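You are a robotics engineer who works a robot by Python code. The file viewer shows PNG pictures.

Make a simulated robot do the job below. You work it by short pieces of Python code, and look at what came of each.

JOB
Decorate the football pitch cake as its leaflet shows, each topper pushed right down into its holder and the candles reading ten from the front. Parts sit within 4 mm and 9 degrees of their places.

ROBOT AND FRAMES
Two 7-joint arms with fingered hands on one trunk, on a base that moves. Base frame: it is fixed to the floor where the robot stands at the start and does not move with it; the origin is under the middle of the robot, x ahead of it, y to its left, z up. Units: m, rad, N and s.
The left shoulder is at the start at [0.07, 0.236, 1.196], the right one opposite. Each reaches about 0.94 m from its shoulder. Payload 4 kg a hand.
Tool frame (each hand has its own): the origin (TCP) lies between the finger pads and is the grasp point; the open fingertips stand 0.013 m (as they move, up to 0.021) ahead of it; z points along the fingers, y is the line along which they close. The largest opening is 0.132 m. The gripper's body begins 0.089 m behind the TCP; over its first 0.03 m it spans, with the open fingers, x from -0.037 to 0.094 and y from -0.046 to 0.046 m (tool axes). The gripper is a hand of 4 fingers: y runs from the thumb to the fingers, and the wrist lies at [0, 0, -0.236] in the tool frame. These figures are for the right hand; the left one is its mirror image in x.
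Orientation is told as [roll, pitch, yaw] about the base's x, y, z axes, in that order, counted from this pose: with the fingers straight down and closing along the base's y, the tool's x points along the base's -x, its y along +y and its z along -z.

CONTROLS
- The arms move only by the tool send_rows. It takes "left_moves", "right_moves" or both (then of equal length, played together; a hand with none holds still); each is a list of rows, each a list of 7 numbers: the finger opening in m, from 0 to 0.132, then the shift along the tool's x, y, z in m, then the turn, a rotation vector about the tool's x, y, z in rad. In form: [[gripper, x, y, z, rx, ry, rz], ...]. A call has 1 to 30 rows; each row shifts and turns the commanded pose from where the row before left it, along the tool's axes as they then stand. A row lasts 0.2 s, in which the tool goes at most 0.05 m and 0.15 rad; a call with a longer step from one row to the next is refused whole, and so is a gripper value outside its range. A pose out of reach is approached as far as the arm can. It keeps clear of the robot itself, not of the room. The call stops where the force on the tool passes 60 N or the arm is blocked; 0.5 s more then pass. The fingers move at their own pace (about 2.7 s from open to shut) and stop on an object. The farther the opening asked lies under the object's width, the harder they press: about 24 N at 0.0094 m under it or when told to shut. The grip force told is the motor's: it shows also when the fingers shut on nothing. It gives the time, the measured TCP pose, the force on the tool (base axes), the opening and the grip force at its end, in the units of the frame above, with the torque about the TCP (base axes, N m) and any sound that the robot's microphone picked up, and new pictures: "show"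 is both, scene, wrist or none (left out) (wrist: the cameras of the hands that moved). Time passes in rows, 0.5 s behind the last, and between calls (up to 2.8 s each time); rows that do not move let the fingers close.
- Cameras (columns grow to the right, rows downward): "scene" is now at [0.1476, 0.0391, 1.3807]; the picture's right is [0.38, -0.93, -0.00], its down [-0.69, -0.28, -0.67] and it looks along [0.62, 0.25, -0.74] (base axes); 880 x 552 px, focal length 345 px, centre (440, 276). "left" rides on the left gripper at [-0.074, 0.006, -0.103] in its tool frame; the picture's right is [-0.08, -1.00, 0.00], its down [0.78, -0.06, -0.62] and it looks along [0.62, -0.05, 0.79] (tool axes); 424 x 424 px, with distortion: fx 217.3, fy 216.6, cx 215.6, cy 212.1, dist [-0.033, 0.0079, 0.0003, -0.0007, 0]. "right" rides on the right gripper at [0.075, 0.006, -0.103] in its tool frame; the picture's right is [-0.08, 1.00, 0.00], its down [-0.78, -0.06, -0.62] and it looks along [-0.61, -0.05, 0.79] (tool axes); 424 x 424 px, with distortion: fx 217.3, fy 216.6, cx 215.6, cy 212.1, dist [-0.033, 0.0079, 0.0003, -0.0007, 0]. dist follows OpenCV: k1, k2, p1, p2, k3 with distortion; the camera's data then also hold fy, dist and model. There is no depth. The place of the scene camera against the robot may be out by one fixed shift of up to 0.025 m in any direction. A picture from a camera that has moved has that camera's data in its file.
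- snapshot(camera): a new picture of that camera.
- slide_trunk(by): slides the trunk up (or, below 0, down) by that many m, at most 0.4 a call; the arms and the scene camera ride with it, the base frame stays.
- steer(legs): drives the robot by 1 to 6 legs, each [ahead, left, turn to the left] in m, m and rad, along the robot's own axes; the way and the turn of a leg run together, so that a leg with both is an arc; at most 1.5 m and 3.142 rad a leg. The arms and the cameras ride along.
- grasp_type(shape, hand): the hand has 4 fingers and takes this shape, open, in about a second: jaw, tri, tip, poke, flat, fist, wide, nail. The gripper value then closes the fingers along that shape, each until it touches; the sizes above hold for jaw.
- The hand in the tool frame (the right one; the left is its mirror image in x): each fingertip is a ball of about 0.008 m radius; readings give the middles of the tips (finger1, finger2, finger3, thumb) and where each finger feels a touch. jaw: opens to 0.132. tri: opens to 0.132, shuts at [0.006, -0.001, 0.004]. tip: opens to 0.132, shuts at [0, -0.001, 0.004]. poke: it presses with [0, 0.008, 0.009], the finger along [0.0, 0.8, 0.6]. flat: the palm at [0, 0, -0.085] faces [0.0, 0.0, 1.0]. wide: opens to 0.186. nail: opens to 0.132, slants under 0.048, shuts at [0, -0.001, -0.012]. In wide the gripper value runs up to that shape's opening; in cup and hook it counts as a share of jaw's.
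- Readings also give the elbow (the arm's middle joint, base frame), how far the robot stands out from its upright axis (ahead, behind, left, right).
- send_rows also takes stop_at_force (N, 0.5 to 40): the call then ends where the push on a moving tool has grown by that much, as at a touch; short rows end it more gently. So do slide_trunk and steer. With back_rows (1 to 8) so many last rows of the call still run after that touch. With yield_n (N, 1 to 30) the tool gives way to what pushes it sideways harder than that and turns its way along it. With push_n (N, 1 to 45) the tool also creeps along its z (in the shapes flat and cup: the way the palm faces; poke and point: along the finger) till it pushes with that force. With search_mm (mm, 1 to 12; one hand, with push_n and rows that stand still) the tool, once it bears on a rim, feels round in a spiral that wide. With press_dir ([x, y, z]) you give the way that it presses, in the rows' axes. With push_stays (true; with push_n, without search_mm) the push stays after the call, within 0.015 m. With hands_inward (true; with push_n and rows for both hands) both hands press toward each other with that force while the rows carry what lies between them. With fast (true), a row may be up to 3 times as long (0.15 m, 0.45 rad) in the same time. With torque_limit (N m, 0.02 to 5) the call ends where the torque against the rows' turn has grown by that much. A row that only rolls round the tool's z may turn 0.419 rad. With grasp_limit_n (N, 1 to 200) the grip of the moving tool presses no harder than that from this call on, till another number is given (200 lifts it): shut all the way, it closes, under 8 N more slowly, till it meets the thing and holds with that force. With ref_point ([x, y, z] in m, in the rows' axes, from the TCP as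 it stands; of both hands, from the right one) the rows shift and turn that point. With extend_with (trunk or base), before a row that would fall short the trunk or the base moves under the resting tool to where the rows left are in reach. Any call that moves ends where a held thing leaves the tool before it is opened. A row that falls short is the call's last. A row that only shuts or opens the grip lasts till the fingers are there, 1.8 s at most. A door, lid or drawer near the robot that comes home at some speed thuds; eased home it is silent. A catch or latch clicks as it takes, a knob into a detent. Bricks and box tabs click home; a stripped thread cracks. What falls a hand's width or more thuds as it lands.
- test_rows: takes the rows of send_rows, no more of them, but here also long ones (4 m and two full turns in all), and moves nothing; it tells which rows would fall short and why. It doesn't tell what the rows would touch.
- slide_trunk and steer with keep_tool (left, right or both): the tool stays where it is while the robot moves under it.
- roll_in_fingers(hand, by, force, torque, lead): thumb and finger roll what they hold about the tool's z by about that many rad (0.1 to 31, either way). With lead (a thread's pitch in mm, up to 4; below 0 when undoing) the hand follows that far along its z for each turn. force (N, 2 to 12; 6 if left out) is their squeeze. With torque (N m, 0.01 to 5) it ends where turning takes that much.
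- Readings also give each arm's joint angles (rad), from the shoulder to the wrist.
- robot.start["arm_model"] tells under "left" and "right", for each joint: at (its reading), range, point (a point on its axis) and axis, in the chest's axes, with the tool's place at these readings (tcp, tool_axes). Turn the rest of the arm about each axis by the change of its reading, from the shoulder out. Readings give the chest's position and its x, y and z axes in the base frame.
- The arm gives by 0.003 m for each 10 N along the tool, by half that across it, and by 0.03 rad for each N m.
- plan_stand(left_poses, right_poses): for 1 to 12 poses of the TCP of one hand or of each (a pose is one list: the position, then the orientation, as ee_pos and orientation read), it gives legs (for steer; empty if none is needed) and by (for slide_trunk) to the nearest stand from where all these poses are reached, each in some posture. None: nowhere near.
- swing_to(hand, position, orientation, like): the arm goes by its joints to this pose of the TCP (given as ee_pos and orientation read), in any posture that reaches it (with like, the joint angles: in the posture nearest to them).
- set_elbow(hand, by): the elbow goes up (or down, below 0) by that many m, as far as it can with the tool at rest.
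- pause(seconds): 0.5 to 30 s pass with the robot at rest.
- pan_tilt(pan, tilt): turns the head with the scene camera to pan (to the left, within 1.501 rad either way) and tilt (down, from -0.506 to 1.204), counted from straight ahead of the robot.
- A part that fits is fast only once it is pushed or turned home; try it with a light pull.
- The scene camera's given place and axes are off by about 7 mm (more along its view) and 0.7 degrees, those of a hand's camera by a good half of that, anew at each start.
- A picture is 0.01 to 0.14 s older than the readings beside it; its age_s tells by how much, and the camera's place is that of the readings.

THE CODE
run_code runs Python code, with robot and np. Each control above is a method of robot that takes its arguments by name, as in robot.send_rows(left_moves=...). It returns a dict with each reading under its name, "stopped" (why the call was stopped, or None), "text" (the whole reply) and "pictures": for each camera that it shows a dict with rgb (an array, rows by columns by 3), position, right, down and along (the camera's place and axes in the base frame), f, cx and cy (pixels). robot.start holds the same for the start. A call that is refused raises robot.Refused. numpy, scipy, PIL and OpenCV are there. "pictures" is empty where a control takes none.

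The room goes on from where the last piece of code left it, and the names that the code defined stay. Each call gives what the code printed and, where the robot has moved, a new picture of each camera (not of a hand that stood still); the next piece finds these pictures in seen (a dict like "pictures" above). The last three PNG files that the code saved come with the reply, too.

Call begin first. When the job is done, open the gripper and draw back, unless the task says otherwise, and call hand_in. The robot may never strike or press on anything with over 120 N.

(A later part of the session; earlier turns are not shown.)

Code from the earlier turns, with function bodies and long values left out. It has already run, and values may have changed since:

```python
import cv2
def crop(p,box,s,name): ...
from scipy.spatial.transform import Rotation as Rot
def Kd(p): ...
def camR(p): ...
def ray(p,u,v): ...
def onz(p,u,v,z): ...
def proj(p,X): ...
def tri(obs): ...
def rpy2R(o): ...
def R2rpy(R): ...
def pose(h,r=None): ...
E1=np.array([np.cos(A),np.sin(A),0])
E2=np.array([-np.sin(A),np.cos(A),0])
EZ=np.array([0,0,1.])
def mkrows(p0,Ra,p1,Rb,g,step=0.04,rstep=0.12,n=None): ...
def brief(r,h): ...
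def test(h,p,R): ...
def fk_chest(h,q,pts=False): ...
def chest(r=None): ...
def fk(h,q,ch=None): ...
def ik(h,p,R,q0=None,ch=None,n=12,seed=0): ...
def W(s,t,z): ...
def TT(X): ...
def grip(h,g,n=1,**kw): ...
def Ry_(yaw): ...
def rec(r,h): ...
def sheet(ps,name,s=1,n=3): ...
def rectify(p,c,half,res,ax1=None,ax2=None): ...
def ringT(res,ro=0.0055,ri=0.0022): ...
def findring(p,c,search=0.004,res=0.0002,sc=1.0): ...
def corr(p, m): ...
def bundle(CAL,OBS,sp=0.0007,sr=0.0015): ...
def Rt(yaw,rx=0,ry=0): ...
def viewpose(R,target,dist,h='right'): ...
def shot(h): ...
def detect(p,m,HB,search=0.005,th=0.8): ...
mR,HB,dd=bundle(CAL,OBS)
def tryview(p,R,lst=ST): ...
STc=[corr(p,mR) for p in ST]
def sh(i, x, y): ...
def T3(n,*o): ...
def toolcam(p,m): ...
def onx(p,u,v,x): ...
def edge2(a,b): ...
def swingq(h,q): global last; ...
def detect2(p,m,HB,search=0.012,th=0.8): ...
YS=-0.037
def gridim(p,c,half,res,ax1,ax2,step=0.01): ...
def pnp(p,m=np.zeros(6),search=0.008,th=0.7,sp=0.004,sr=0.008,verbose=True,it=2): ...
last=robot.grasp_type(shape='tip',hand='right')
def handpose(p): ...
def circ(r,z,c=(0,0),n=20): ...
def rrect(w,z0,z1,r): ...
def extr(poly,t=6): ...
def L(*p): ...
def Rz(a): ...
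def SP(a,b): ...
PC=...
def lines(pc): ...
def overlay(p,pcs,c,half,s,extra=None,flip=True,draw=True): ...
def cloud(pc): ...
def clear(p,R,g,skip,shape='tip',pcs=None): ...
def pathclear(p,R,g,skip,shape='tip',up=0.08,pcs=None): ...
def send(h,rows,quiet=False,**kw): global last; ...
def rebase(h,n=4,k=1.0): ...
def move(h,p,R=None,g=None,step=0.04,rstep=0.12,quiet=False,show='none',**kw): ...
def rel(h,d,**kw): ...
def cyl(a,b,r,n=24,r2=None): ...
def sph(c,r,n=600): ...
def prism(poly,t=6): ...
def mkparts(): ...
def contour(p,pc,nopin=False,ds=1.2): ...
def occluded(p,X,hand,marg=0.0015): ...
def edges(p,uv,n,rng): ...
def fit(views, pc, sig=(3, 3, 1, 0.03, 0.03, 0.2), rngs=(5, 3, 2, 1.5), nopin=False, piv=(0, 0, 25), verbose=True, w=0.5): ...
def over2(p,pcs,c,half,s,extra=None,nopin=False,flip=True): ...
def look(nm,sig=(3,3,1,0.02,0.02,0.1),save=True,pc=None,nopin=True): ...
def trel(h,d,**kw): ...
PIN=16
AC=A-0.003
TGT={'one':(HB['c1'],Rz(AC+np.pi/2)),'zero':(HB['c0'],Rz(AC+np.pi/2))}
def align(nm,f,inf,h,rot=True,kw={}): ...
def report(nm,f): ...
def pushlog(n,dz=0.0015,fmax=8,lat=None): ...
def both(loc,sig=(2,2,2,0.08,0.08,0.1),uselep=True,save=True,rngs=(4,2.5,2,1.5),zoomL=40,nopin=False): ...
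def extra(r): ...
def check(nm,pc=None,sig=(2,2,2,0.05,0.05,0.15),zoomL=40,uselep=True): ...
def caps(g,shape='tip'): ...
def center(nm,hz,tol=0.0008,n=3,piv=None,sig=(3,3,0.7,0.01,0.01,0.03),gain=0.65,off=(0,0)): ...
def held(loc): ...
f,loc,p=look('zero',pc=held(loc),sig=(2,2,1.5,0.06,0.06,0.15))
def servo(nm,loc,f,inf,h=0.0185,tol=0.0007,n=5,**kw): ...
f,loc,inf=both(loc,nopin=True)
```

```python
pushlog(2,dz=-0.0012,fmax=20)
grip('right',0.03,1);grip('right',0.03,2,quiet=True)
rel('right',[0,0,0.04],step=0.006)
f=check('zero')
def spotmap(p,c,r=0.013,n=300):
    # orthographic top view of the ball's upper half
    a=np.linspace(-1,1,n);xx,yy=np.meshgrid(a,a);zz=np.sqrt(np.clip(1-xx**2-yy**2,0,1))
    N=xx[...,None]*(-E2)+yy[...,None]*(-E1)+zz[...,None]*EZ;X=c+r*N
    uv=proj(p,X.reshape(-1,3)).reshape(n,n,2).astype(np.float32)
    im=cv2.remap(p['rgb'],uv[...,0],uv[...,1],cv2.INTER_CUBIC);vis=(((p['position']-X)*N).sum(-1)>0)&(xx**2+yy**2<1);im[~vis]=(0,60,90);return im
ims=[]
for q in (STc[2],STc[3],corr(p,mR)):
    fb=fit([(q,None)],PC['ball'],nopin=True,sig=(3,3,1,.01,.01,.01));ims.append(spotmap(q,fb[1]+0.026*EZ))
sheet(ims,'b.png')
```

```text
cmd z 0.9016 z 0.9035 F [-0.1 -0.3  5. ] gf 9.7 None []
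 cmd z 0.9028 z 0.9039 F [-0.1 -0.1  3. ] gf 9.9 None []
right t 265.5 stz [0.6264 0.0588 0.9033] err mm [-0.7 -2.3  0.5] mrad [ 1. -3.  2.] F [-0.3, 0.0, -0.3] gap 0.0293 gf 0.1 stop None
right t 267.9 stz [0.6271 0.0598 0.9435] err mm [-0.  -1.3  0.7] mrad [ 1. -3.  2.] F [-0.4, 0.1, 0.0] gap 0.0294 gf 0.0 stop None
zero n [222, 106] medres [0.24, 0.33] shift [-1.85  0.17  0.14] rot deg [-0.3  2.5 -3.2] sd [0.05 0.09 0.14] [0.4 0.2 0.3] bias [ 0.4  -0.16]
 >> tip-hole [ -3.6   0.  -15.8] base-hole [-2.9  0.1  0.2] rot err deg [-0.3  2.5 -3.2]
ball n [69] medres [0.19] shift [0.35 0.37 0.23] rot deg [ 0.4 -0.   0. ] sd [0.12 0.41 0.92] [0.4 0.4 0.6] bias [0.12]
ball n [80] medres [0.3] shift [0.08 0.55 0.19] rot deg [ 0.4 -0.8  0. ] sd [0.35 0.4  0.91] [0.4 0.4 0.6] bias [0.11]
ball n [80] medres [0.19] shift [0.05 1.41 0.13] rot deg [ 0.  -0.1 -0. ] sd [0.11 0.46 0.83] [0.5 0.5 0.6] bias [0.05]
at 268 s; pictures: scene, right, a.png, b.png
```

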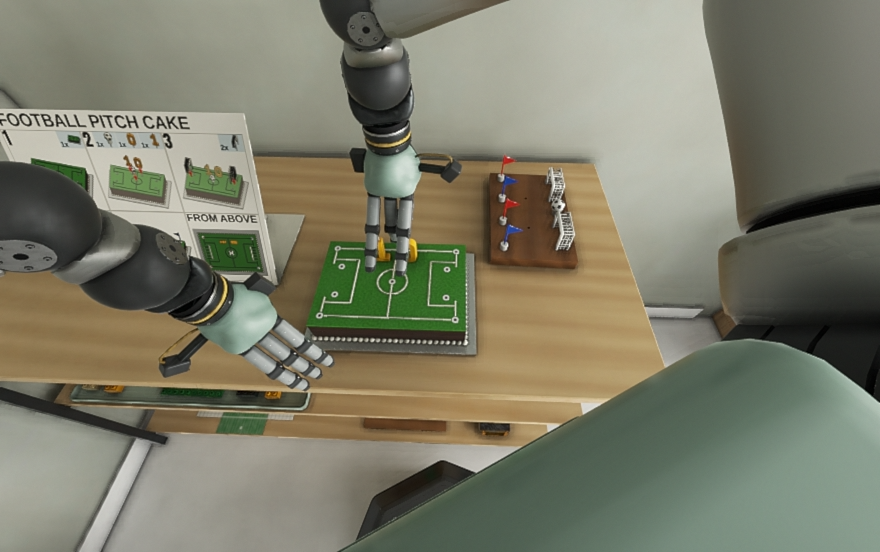

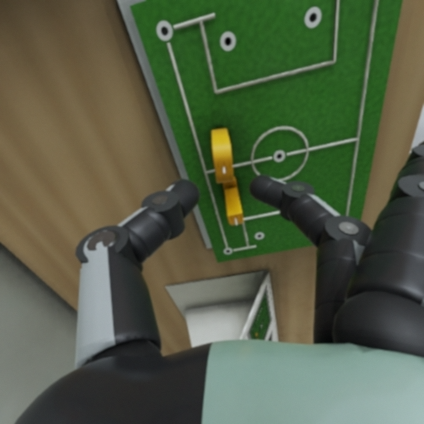

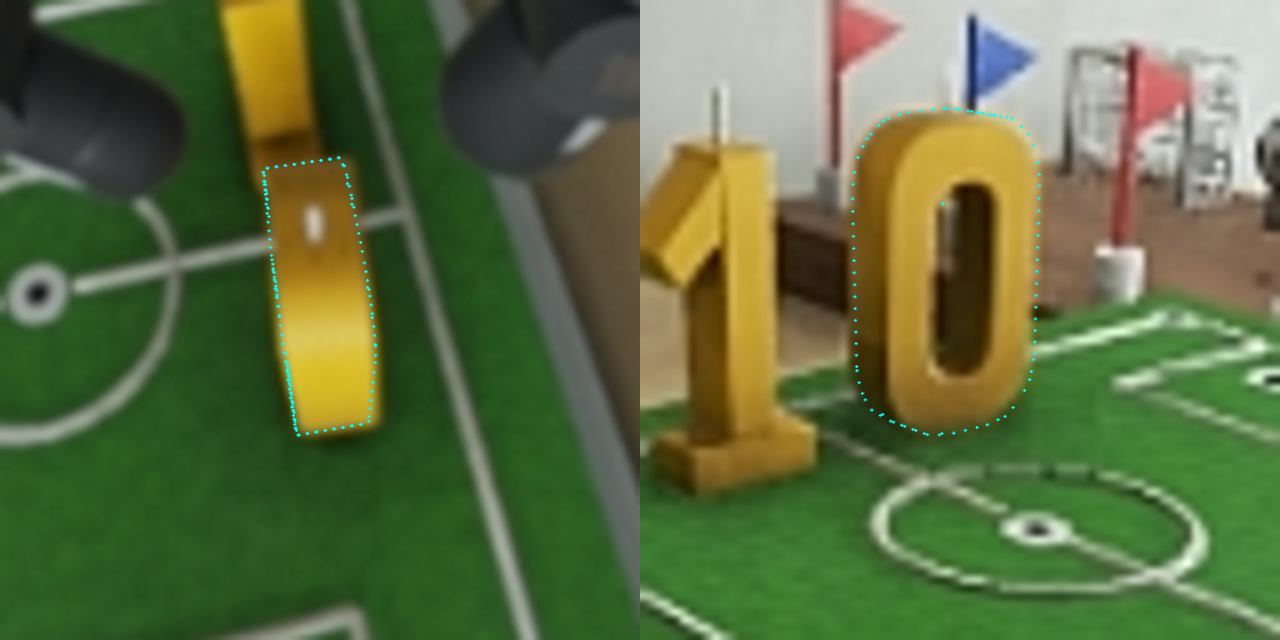

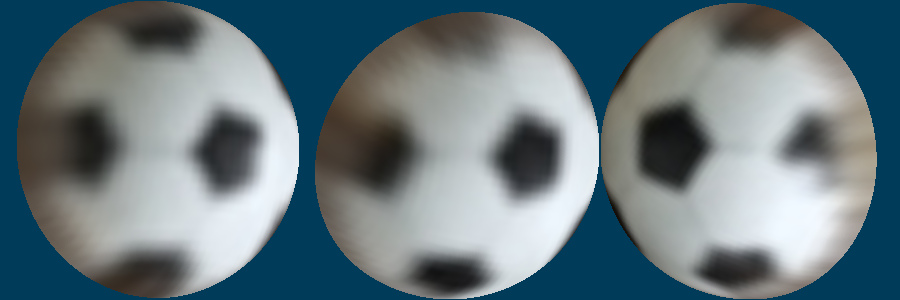

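```python
PC['zero']=['zero',*TGT['zero']]
for ph in np.radians([0,30,45,-30,-45,150,135,180,210,225]):
    c1=pathclear(PC['ball'][1]+0.0305*EZ,Ry_(YS+ph),0.036,['ball'])
    c2=[pathclear(HB['C']+0.0305*EZ,Ry_(ph+s*np.pi/2),0.036,['ball']) for s in(1,-1)]
    print(round(np.degrees(ph)),c1,c2)
```

```text
0 {'f2': -0.7, 'f3': 0.3} [{'one': 7.0, 'zero': 1.2}, {'one': 1.1, 'zero': -1.6}]
30 {'f2': -8.8, 'gF': 14.6} [{'one': -2.0}, {'one': -5.2}]
45 {'f2': 0.6, 'gN': 9.3, 'gF': 5.2} [{'one': 4.9}, {'one': -0.5}]
-30 {'f3': -7.8, 'gN': 14.1} [{'zero': -1.3}, {'zero': -4.6}]
-45 {'f3': -0.1, 'gN': 4.7, 'gF': 9.6} [{'zero': 5.0}, {'zero': -2.6}]
150 {} [{'zero': -4.6}, {'zero': -1.3}]
135 {'gN': 5.8, 'gF': 7.9} [{'zero': -2.6}, {'zero': 5.0}]
180 {} [{'one': 1.1, 'zero': -1.6}, {'one': 7.0, 'zero': 1.2}]
210 {} [{'one': -5.2}, {'one': -2.0}]
225 {'gN': 7.5, 'gF': 6.2} [{'one': -0.5}, {'one': 4.9}]
at 268 s; pictures: none, as the robot has not moved
```

```python
rel('right',[0,0,0.03])
Rb=Ry_(YS+np.radians(135))
test('right',PC['ball'][1]+0.035*EZ,Rb)
move('right',PC['ball'][1]+0.14*EZ,Rb,g=0.036)
move('right',PC['ball'][1]+0.075*EZ,step=0.012);rebase('right',2)
print(last['right_joint angles'])
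f,loc,p=look('ball',sig=(3,3,0.7,0.01,0.01,0.01))
```

```text
right t 269.2 stz [0.6271 0.0593 0.9723] err mm [-0.1 -1.8 -0.5] mrad [ 1. -3.  2.] F [0.1, 0.0, -1.1] gap 0.0294 gf 0.2 stop None
every row is in reach
right fingertips at the last pose, as now bent (base frame): [[0.795, -0.046, 0.869], [0.808, 0.034, 0.854], [0.754, -0.025, 0.869], [0.829, 0.076, 0.855]]
right t 271.7 stz [ 0.7825 -0.2515  0.9648] err mm [-1.3 -4.9  1.8] mrad [ 0. -0. -7.] F [0.6, 0.5, 0.1] gap 0.0348 gf 0.0 stop None
right t 273.8 stz [ 0.7816 -0.249   0.8987] err mm [-2.2 -2.4  0.7] mrad [-3.  4.  2.] F [0.3, -0.1, 0.1] gap 0.0351 gf 0.1 stop None
[2.182, 1.08, -2.416, 1.531, -1.29, 0.284, -1.468]
ball n [88] medres [0.22] shift [2.05 0.97 0.14] rot deg [0.3 0.8 0. ] sd [0.21 0.25 0.65] [0.4 0.5 0.6] bias [0.12]
 in tool: base mm [ 0.  -5.5 75.6] up [ 0.013 -0.001 -1.   ] yaw deg -44.9
at 274 s; pictures: scene, right, a.png
```

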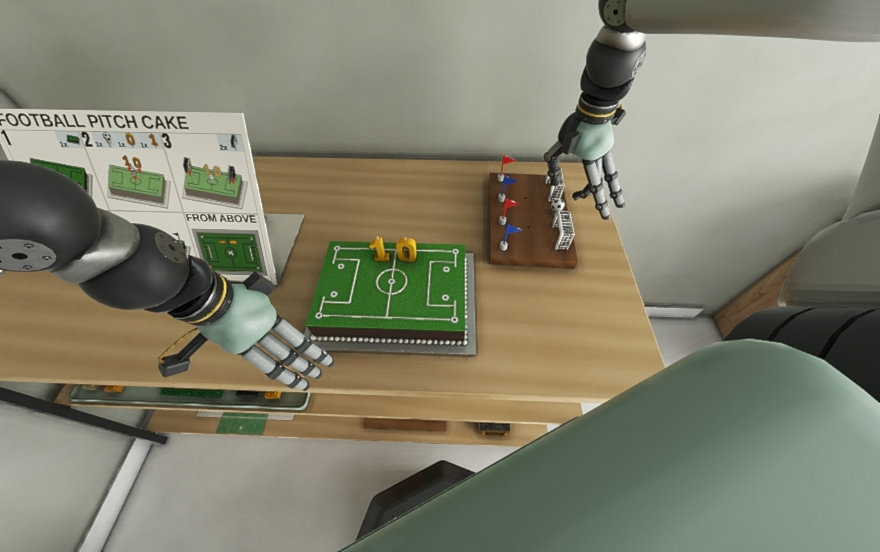

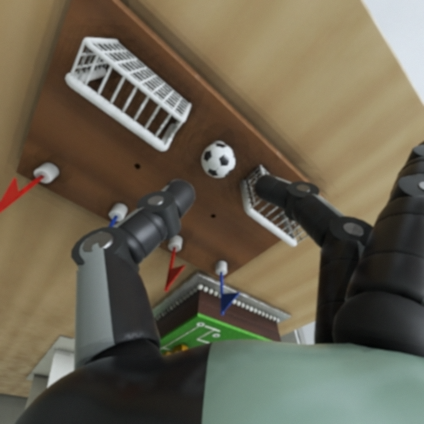

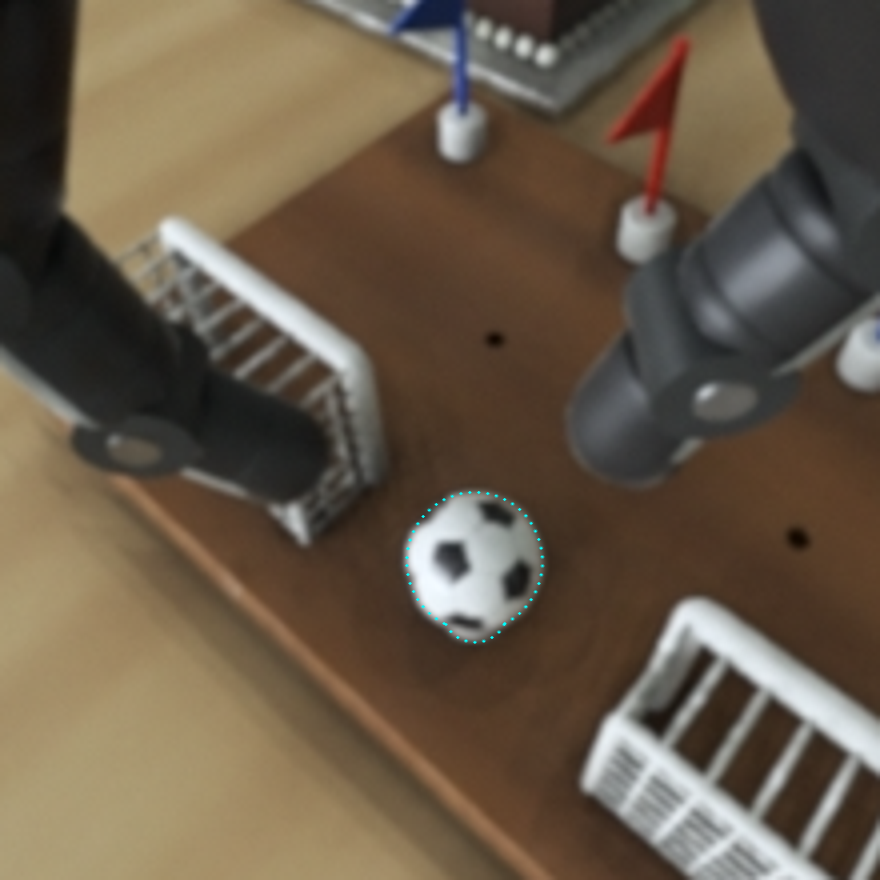

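```python
trel('right',[0.0,-0.0048,0.004],step=0.003)
trel('right',[0.0,0,0.02],step=0.005,stop_at_force=3)
f,loc,p=look('ball',sig=(3,3,0.7,0.01,0.01,0.01))
c=loc[1]+loc[2]@np.array([0,0,0.026])-np.array([0,0,0.0043]);print(c*1000)
trel('right',[c[0]*0.7,c[1]*0.7,0.002],step=0.002)
trel('right',[0,0,c[2]-0.002],step=0.004,stop_at_force=3)
f,loc,p=center('ball',0.026,sig=(3,3,0.7,0.01,0.01,0.01),n=3,tol=0.0009)
```

```text
right t 275.2 stz [ 0.7847 -0.2447  0.8961] err mm [-0.8  2.4  0.9] mrad [-2.  2.  4.] F [0.0, 0.2, 0.1] gap 0.0351 gf 0.1 stop None
right t 276.5 stz [ 0.7861 -0.2463  0.8746] err mm [ 0.6  0.8 -0.6] mrad [-2.  2.  4.] F [-0.3, 0.4, -0.5] gap 0.0351 gf 0.1 stop None
ball n [100] medres [0.29] shift [-0.84  1.86  0.27] rot deg [0.5 1.  0. ] sd [0.25 0.26 0.63] [0.4 0.5 0.6] bias [0.12]
 in tool: base mm [-3.7  1.3 51.2] up [ 0.019 -0.002 -1.   ] yaw deg -44.9
[-3.1864  1.3041 20.9412]
right t 277.7 stz [ 0.7835 -0.2441  0.8723] err mm [ 0.1  2.  -0.9] mrad [-2.  2.  4.] F [0.1, 0.2, -0.6] gap 0.0351 gf 0.1 stop None
right t 279.1 stz [ 0.7847 -0.2438  0.8534] err mm [ 1.3  2.3 -0.9] mrad [-2.  2.  4.] F [-0.2, -0.1, 1.1] gap 0.0351 gf 0.1 stop None
ball n [113] medres [0.23] shift [ 0.99  1.08 -0.53] rot deg [ 0.7  1.1 -0. ] sd [0.25 0.27 0.57] [0.3 0.4 0.6] bias [-0.17]
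 in tool: base mm [ 0.2 -0.8 31.8] up [ 0.023 -0.    -1.   ] yaw deg -44.9
  grip point err [ 0.8 -0.8  1.5]
ball n [117] medres [0.26] shift [ 0.95  1.25 -0.56] rot deg [ 0.7  1.5 -0. ] sd [0.25 0.27 0.57] [0.3 0.3 0.6] bias [-0.21]
 in tool: base mm [-0.6 -0.6 31.5] up [ 0.028 -0.006 -1.   ] yaw deg -44.9
  grip point err [ 0.1 -0.7  1.3]
ball n [112] medres [0.22] shift [0.35 2.15 0.16] rot deg [ 0.8  0.8 -0. ] sd [0.25 0.28 0.57] [0.3 0.4 0.6] bias [0.09]
 in tool: base mm [ 0.3 -0.2 29.5] up [ 0.02   0.004 -1.   ] yaw deg -44.9
  grip point err [ 0.9 -0.1 -0.8]
at 282 s; pictures: scene, right, a.png
```

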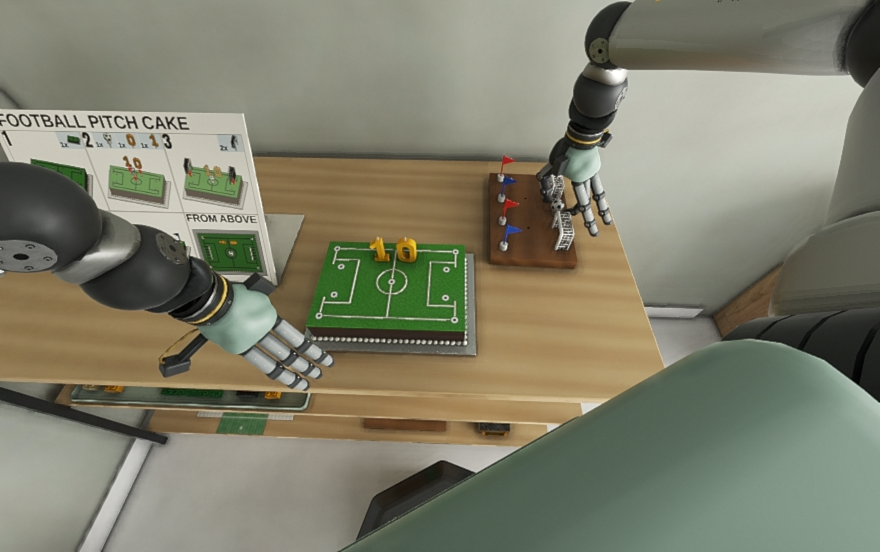

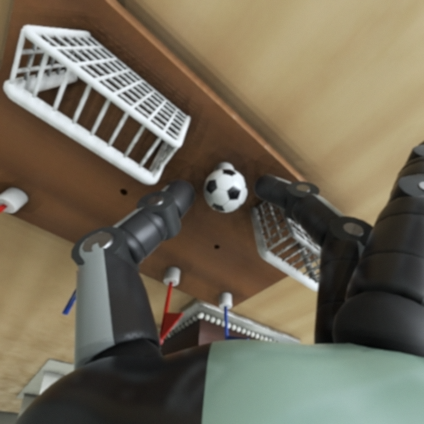

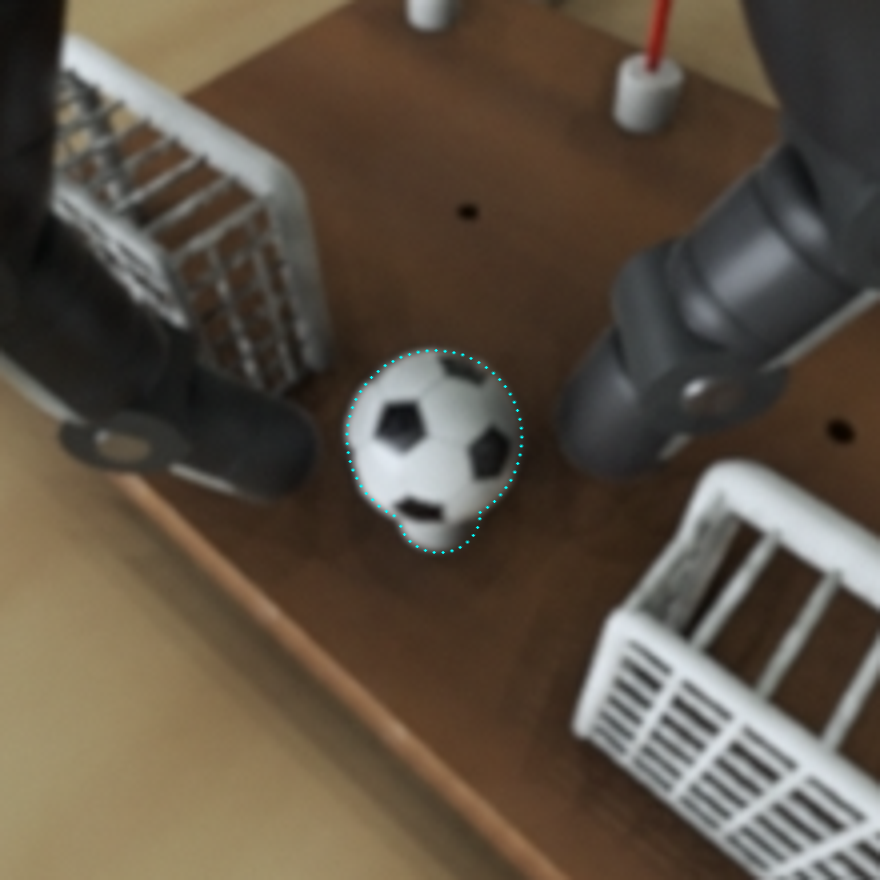

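```python
r=grip('right',0.0,1,grasp_limit_n=10);r=grip('right',0.0,3);print(r['right_fingertips'],r.get('right_touch'))
f,loc,p=look('ball',pc=f,sig=(2,2,0.7,0.03,0.03,0.01))
rel('right',[0,0,0.02],step=0.0025)
f,loc,p=look('ball',pc=held(loc),sig=(2,2,1.,0.06,0.06,0.01))
```

```text
right t 282.7 stz [ 0.7836 -0.2439  0.8527] err mm [-0.8  1.9  0.2] mrad [-2.  2.  4.] F [0.8, -0.3, -0.1] gap 0.0225 gf 10.6 stop None
right t 283.8 stz [ 0.7836 -0.2439  0.8527] err mm [-0.8  1.9  0.2] mrad [-2.  2.  4.] F [0.7, 0.1, 0.7] gap 0.0229 gf 9.7 stop None
[[0.0233, 0.0832, 0.0012], [0.0004, 0.017, 0.0044], [-0.0227, 0.0825, 0.0022], [-0.0004, -0.0208, 0.0032]] [None, [-0.0003, 0.0116, 0.0041], None, [-0.0002, -0.0139, 0.0026]]
ball n [86] medres [0.17] shift [0.94 1.04 0.29] rot deg [0.1 2.3 0. ] sd [0.26 0.28 0.58] [0.3 0.4 0.6] bias [0.13]
 in tool: base mm [-0.6 -0.8 29.2] up [ 0.05  -0.024 -0.998] yaw deg -44.9
right t 286.4 stz [ 0.7845 -0.2426  0.8714] err mm [ 0.   3.2 -1.1] mrad [-1.  1.  4.] F [0.4, -0.4, 0.3] gap 0.023 gf 10.0 stop None
ball n [91] medres [0.17] shift [ 0.08 -0.77  0.24] rot deg [-0.5 -0.4  0. ] sd [0.3  0.33 0.71] [0.4 0.3 0.6] bias [0.12]
 in tool: base mm [ 0.2 -0.5 28.8] up [ 0.038 -0.023 -0.999] yaw deg -44.9
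at 287 s; pictures: scene, right, a.png
```

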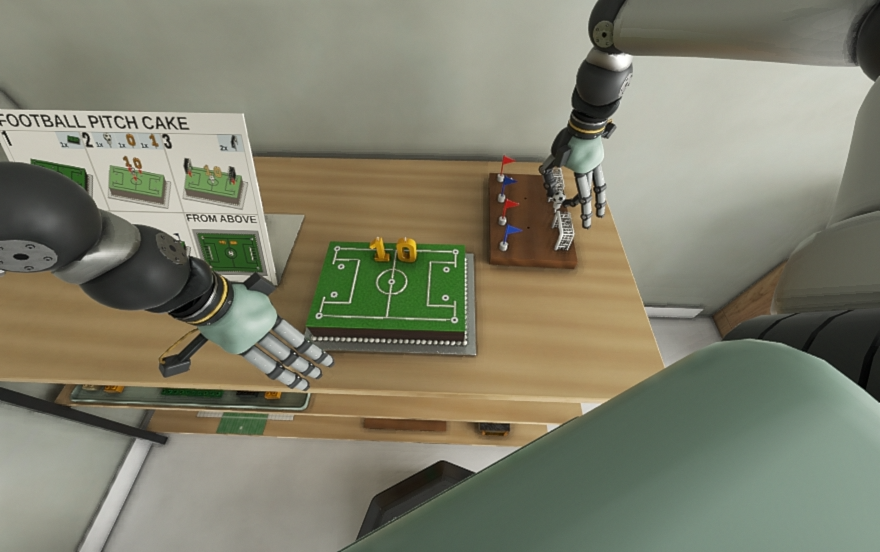

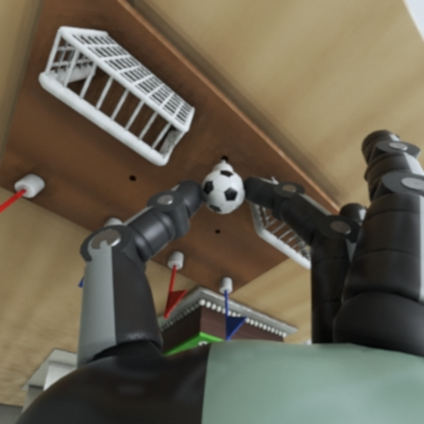

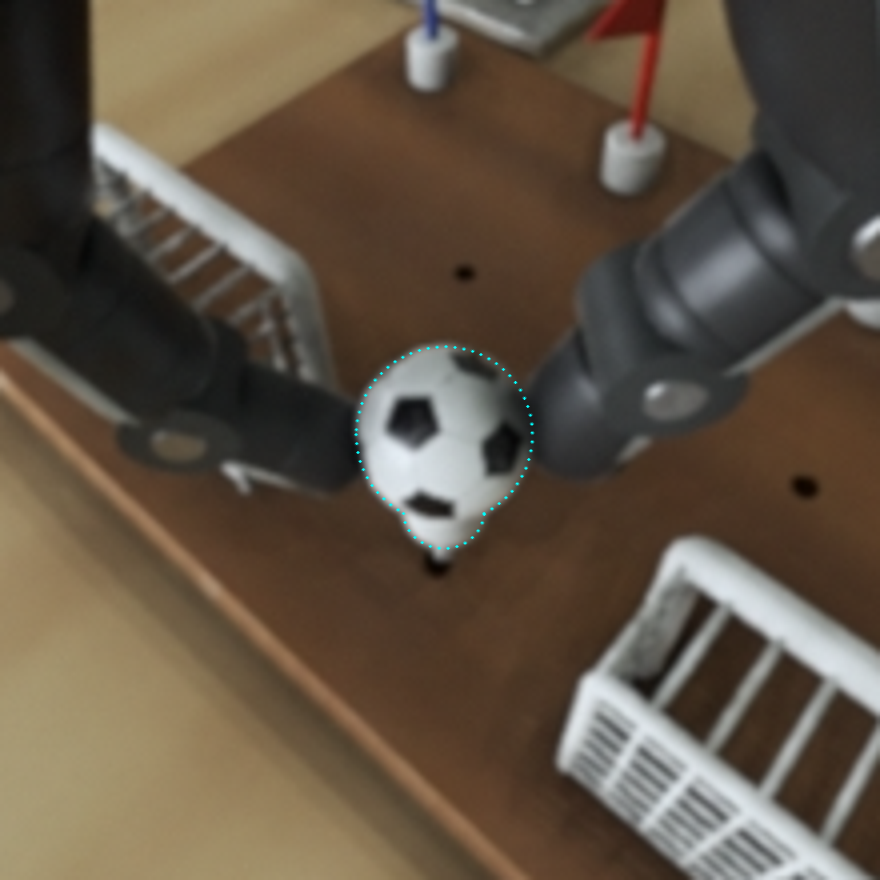

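```python
TGT['ball']=(HB['C'],Rz(AC-np.pi/2))
rel('right',[0,0,0.10],step=0.012)
move('right',HB['C']+0.125*EZ,Ry_(np.pi/4),step=0.025,rstep=0.1)
move('right',HB['C']+0.058*EZ,step=0.01)
rebase('right',3)
f,loc,inf=both(loc,sig=(2,2,2,0.08,0.08,0.002),rngs=(5,3,2,1.5));report('ball',f)
```

```text
right t 289.3 stz [ 0.7861 -0.2452  0.9723] err mm [ 1.7  0.6 -0.2] mrad [-2.  2.  4.] F [-0.3, -0.4, -0.9] gap 0.023 gf 10.1 stop None
right t 293.6 stz [0.5747 0.0835 0.9798] err mm [ 0.7  0.9 -1.3] mrad [ 1. -4. -1.] F [0.3, 0.8, 0.2] gap 0.023 gf 10.2 stop None
right t 295.5 stz [0.5748 0.0836 0.9116] err mm [ 0.8  0.9 -2.5] mrad [-1. -1.  2.] F [0.4, 0.3, -0.3] gap 0.023 gf 10.1 stop None
ball n [85, 52] medres [0.17, 0.39] shift [-0.68  0.49  0.26] rot deg [-0.8 -0.5 -0. ] sd [0.15 0.14 0.28] [0.3 0.3 0.1] bias [0.13 0.15]
 hand vis-read [0.6 0.3 0.8]  in tool: base [ 0.5 -0.1 28.5] up [ 0.034 -0.007 -0.999] yaw -44.9
 >> tip-hole [ 1.4  1.4 12. ] base-hole [ 1.1  0.9 28. ] rot err deg [ 1.7 -1.1  0.2]
at 296 s; pictures: scene, right, a.png, b.png
```

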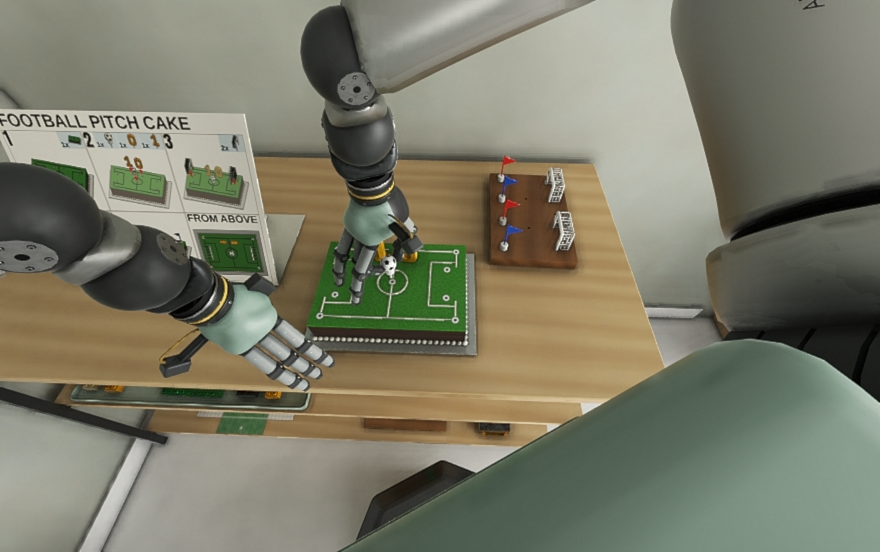

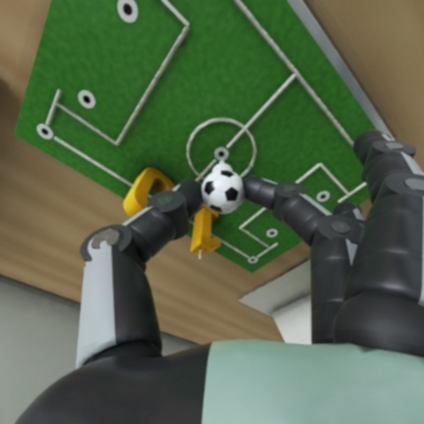

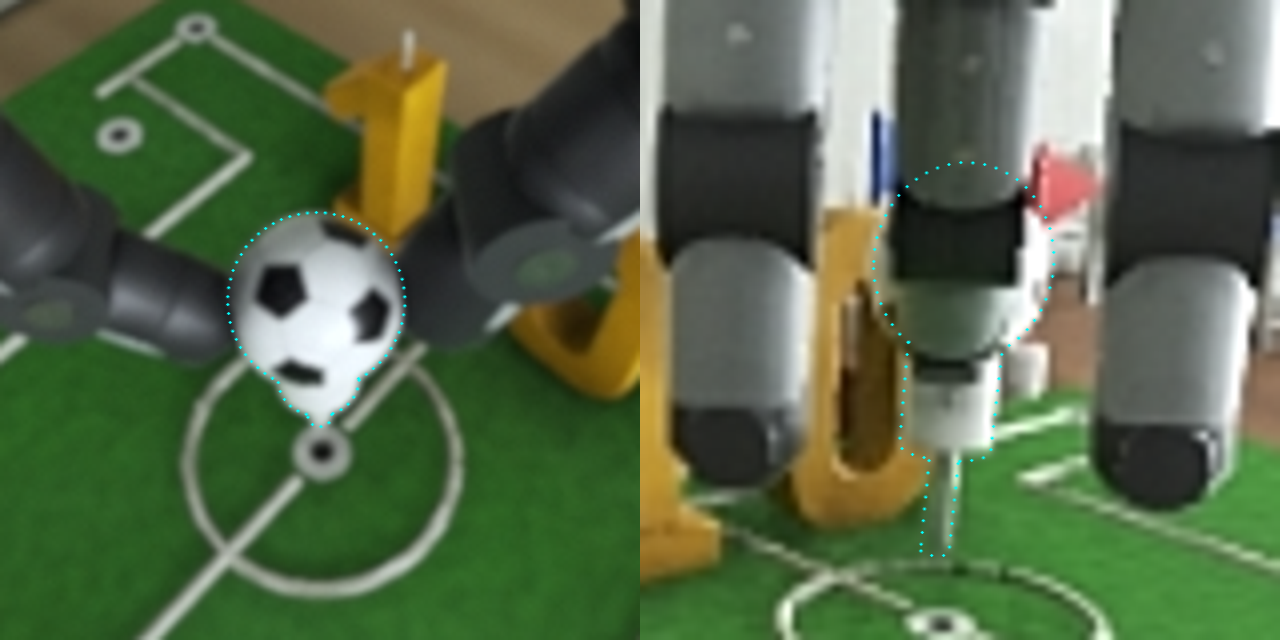

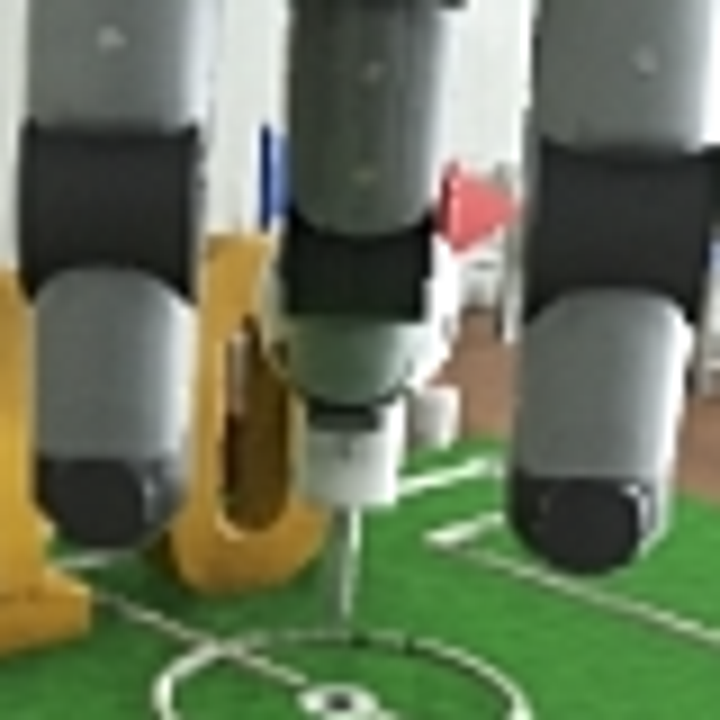

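```python
f,loc,inf=servo('ball',loc,f,inf,sig=(1,1,1,0.03,0.03,0.002),h=0.018)
print(clear(inf['tp']-0.019*EZ,inf['R'],0.034,['ball']))
```

```text
move by [-0.5 -0.1 -8.1] rot deg [-1.7  1.1 -0.2]
ball n [97, 47] medres [0.21, 0.27] shift [-0.38 -0.74  0.95] rot deg [ 1.2 -0.5 -0. ] sd [0.12 0.12 0.22] [0.3 0.3 0.1] bias [ 0.29 -0.13]
 hand vis-read [ 1.3 -0.3  0. ]  in tool: base [ 0.8 -0.1 27.6] up [ 0.055 -0.016 -0.999] yaw -44.9
 >> tip-hole [-1.5  0.2  4.5] base-hole [-1.6 -0.  20.5] rot err deg [ 1.1 -0.4  0.2]
ball n [100, 49] medres [0.22, 0.37] shift [-0.12  0.02  0.22] rot deg [-0.2 -0.   0. ] sd [0.12 0.11 0.22] [0.3 0.3 0.1] bias [ 0.21 -0.15]
 hand vis-read [-0.1 -0.5 -0.1]  in tool: base [ 0.9 -0.1 27.4] up [ 0.053 -0.014 -0.999] yaw -44.9
 >> tip-hole [-0.   0.2  3.5] base-hole [-0.2 -0.  19.5] rot err deg [ 0.9 -0.5  0.2]
ball n [95, 48] medres [0.17, 0.41] shift [ 0.22  0.1  -0.4 ] rot deg [ 0.3 -0.2 -0. ] sd [0.11 0.11 0.22] [0.3 0.3 0.1] bias [ 0.31 -0.15]
 hand vis-read [ 0.8 -0.1  0.1]  in tool: base [ 0.5 -0.1 27.8] up [ 0.059 -0.014 -0.998] yaw -44.9
 >> tip-hole [0.3 0.8 1.5] base-hole [ 0.1  0.4 17.5] rot err deg [ 1.2 -0.6  0.2]
ball n [99, 49] medres [0.25, 0.37] shift [-0.11  0.04  0.19] rot deg [-0.6  0.3 -0. ] sd [0.12 0.11 0.22] [0.3 0.3 0.1] bias [ 0.14 -0.21]
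 hand vis-read [0.4 0.2 0.8]  in tool: base [ 0.9 -0.1 27.6] up [ 0.048 -0.011 -0.999] yaw -44.9
 >> tip-hole [-0.2  0.   2.1] base-hole [-0.3 -0.1 18.1] rot err deg [ 0.6 -0.3  0.2]
{'zero': 2.5}
at 300 s; pictures: scene, right, a.png, b.png
```

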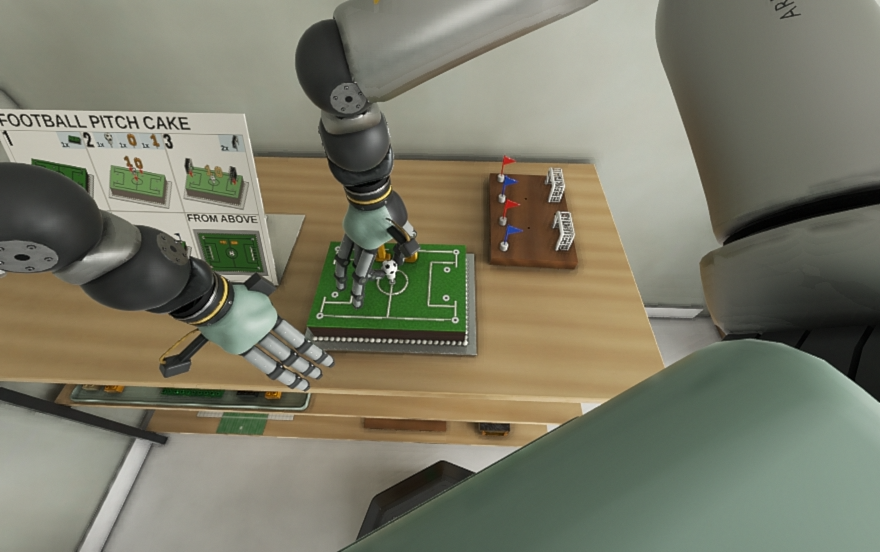

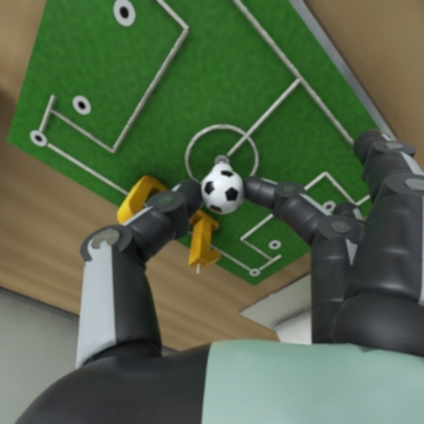

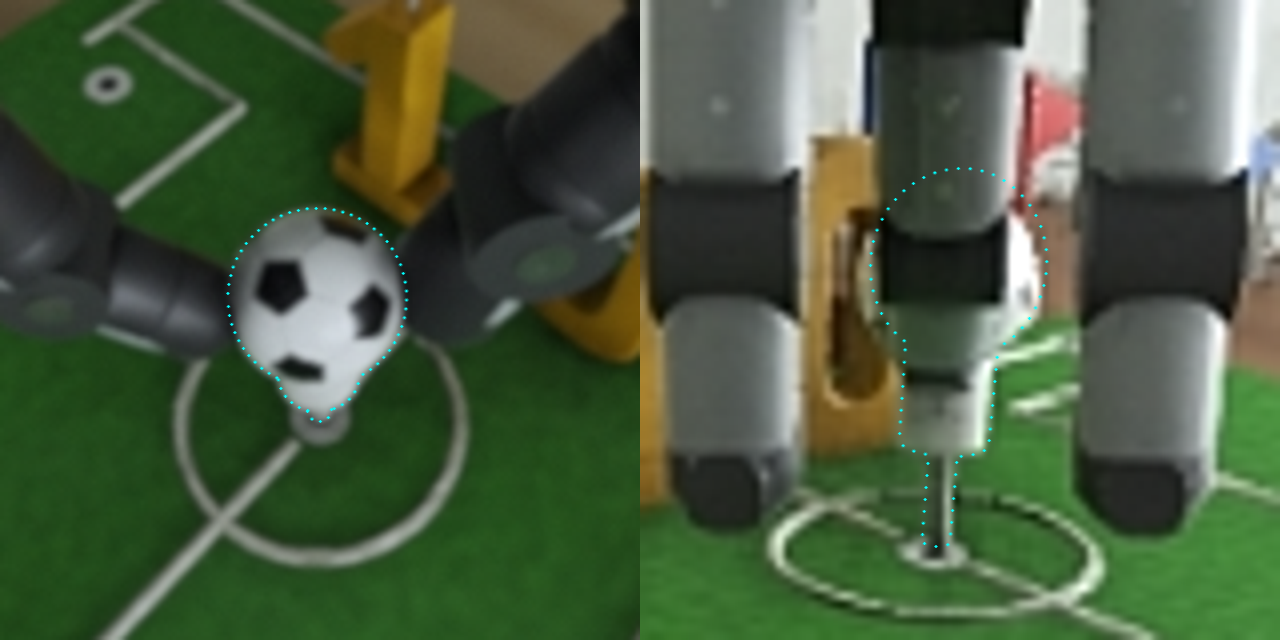

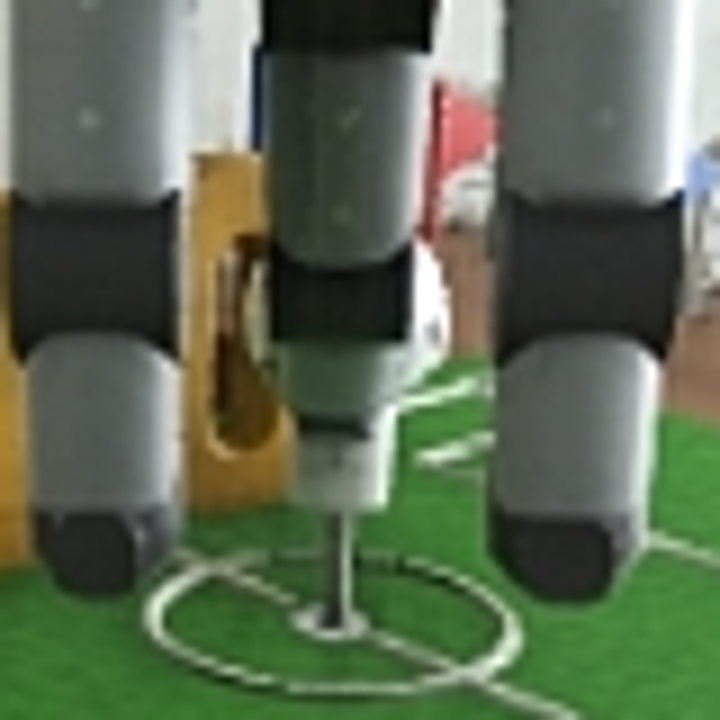

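```python
rel('right',W(0.0003,0.0003,-0.008),step=0.0007,stop_at_force=2.5)
f,loc,inf=both(loc,nopin=True,sig=(1,1,1,0.03,0.03,0.002));report('ball',f);print(last['right_mean force'])
```

```text
right t 303.2 stz [0.5753 0.0834 0.8942] err mm [-0.3  0.4  0.3] mrad [-1.  1.  4.] F [-0.2, 0.3, -0.8] gap 0.023 gf 10.2 stop None
ball n [95, 29] medres [0.2, 0.46] shift [ 0.01  0.21 -0.07] rot deg [-0.4 -0.2 -0. ] sd [0.15 0.14 0.3 ] [0.3 0.3 0.1] bias [ 0.07 -0.06]
 hand vis-read [1.  0.3 0. ]  in tool: base [ 0.8 -0.1 27.7] up [ 0.044 -0.004 -0.999] yaw -44.9
 >> tip-hole [ 1.4 -0.5 -5.4] base-hole [ 1.3 -0.5 10.6] rot err deg [ 0.2 -0.4  0.2]
[0.12, 0.45, -0.01]
at 304 s; pictures: scene, right, a.png, b.png
```

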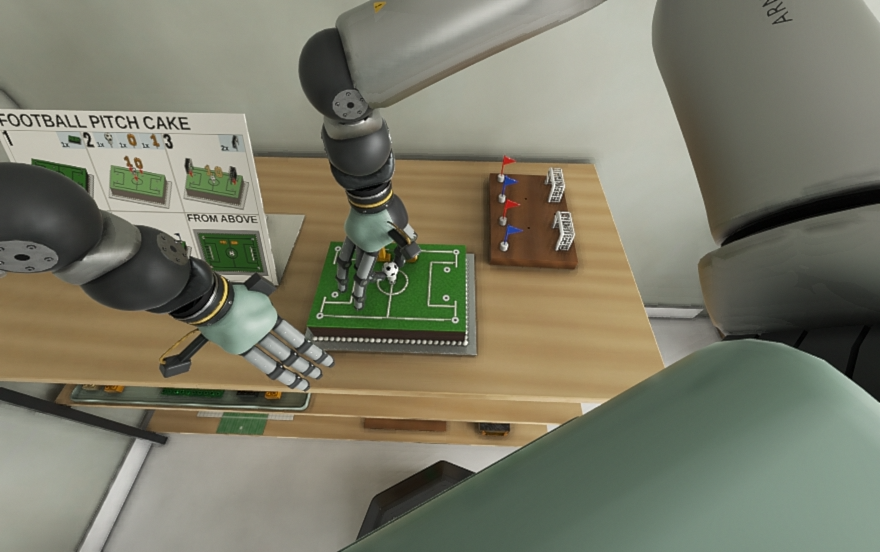

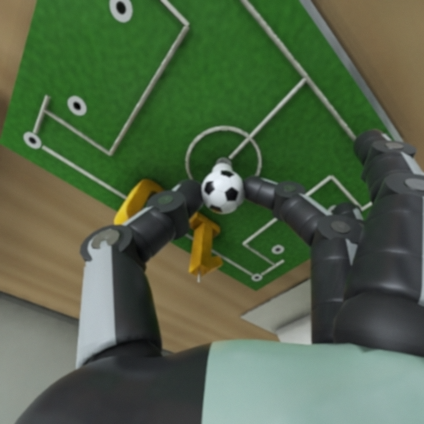

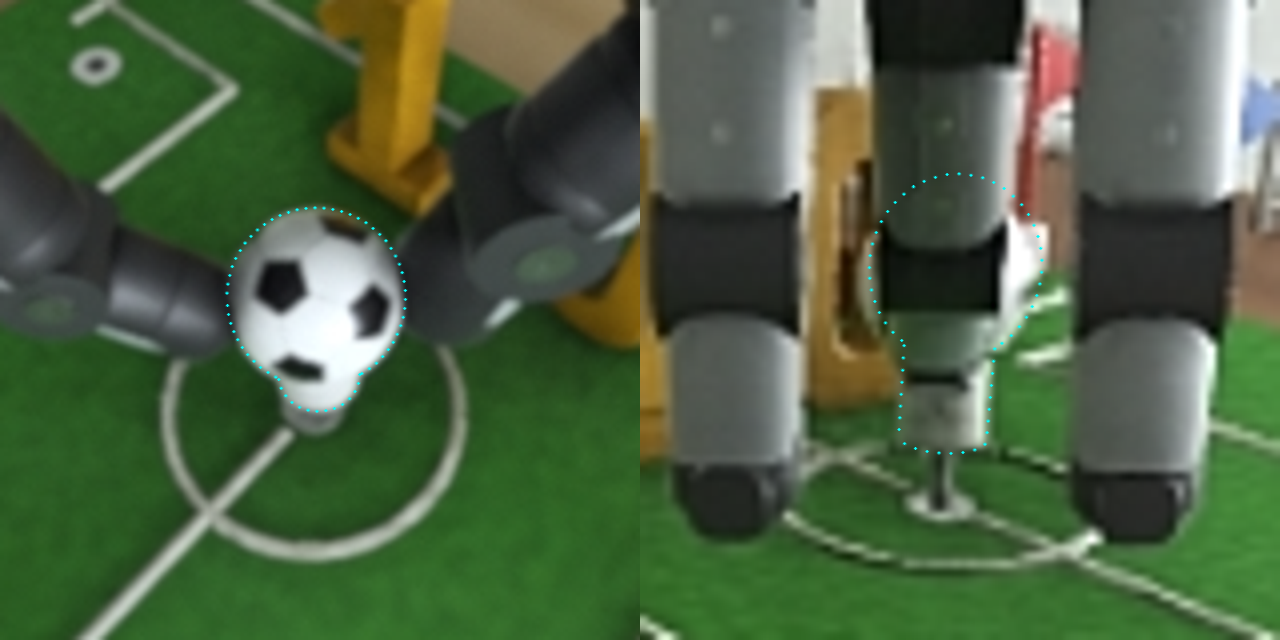

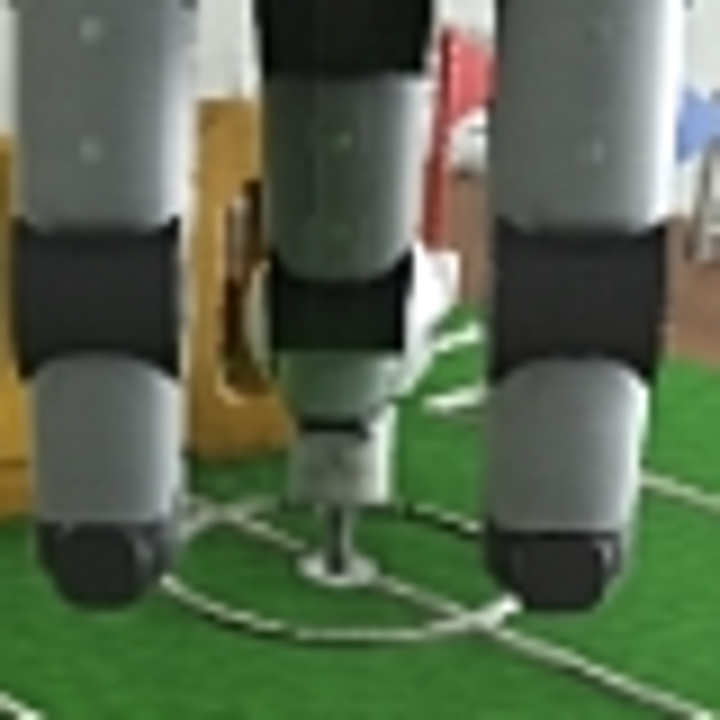

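```python
rel('right',W(-0.0008,0.0004,-0.008),step=0.001,stop_at_force=3)
pushlog(7,dz=0.0012,fmax=4.5)
f,loc,inf=both(loc,nopin=True,sig=(1,1,1.5,0.03,0.03,0.002));report('ball',f)
print(clear(inf['tp'],inf['R'],0.032,['ball']))
```

```text
right t 305.9 stz [0.5748 0.0835 0.8853] err mm [-0.   0.1 -0.6] mrad [-1.  1.  4.] F [-0.3, 0.4, 0.2] gap 0.023 gf 9.8 stop None
 cmd z 0.8847 z 0.8831 F [ 0.2  0.1 -0.1] gf 10.3 None []
 cmd z 0.8835 z 0.8826 F [ 0.2 -0.   0.9] gf 10.0 None []
 cmd z 0.8823 z 0.8808 F [-0.1 -0.5  3. ] gf 9.6 None []
 cmd z 0.8811 z 0.8805 F [ 0.2 -0.9  3.8] gf 10.1 None []
 cmd z 0.8799 z 0.8807 F [ 0.5 -1.1  6. ] gf 10.2 None []
ball n [96, 25] medres [0.2, 0.24] shift [0.01 0.38 0.27] rot deg [ 0.8 -1.1 -0. ] sd [0.13 0.12 0.27] [0.3 0.4 0.1] bias [0.17 0.03]
 hand vis-read [1.  0.6 1.5]  in tool: base [-0.1  0.  27.3] up [ 0.068 -0.    -0.998] yaw -44.9
 >> tip-hole [  0.8   1.2 -17.3] base-hole [ 0.3  0.9 -1.3] rot err deg [ 1.  -1.6  0.2]
{'zero': 2.5}
at 312 s; pictures: scene, right, a.png, b.png
```

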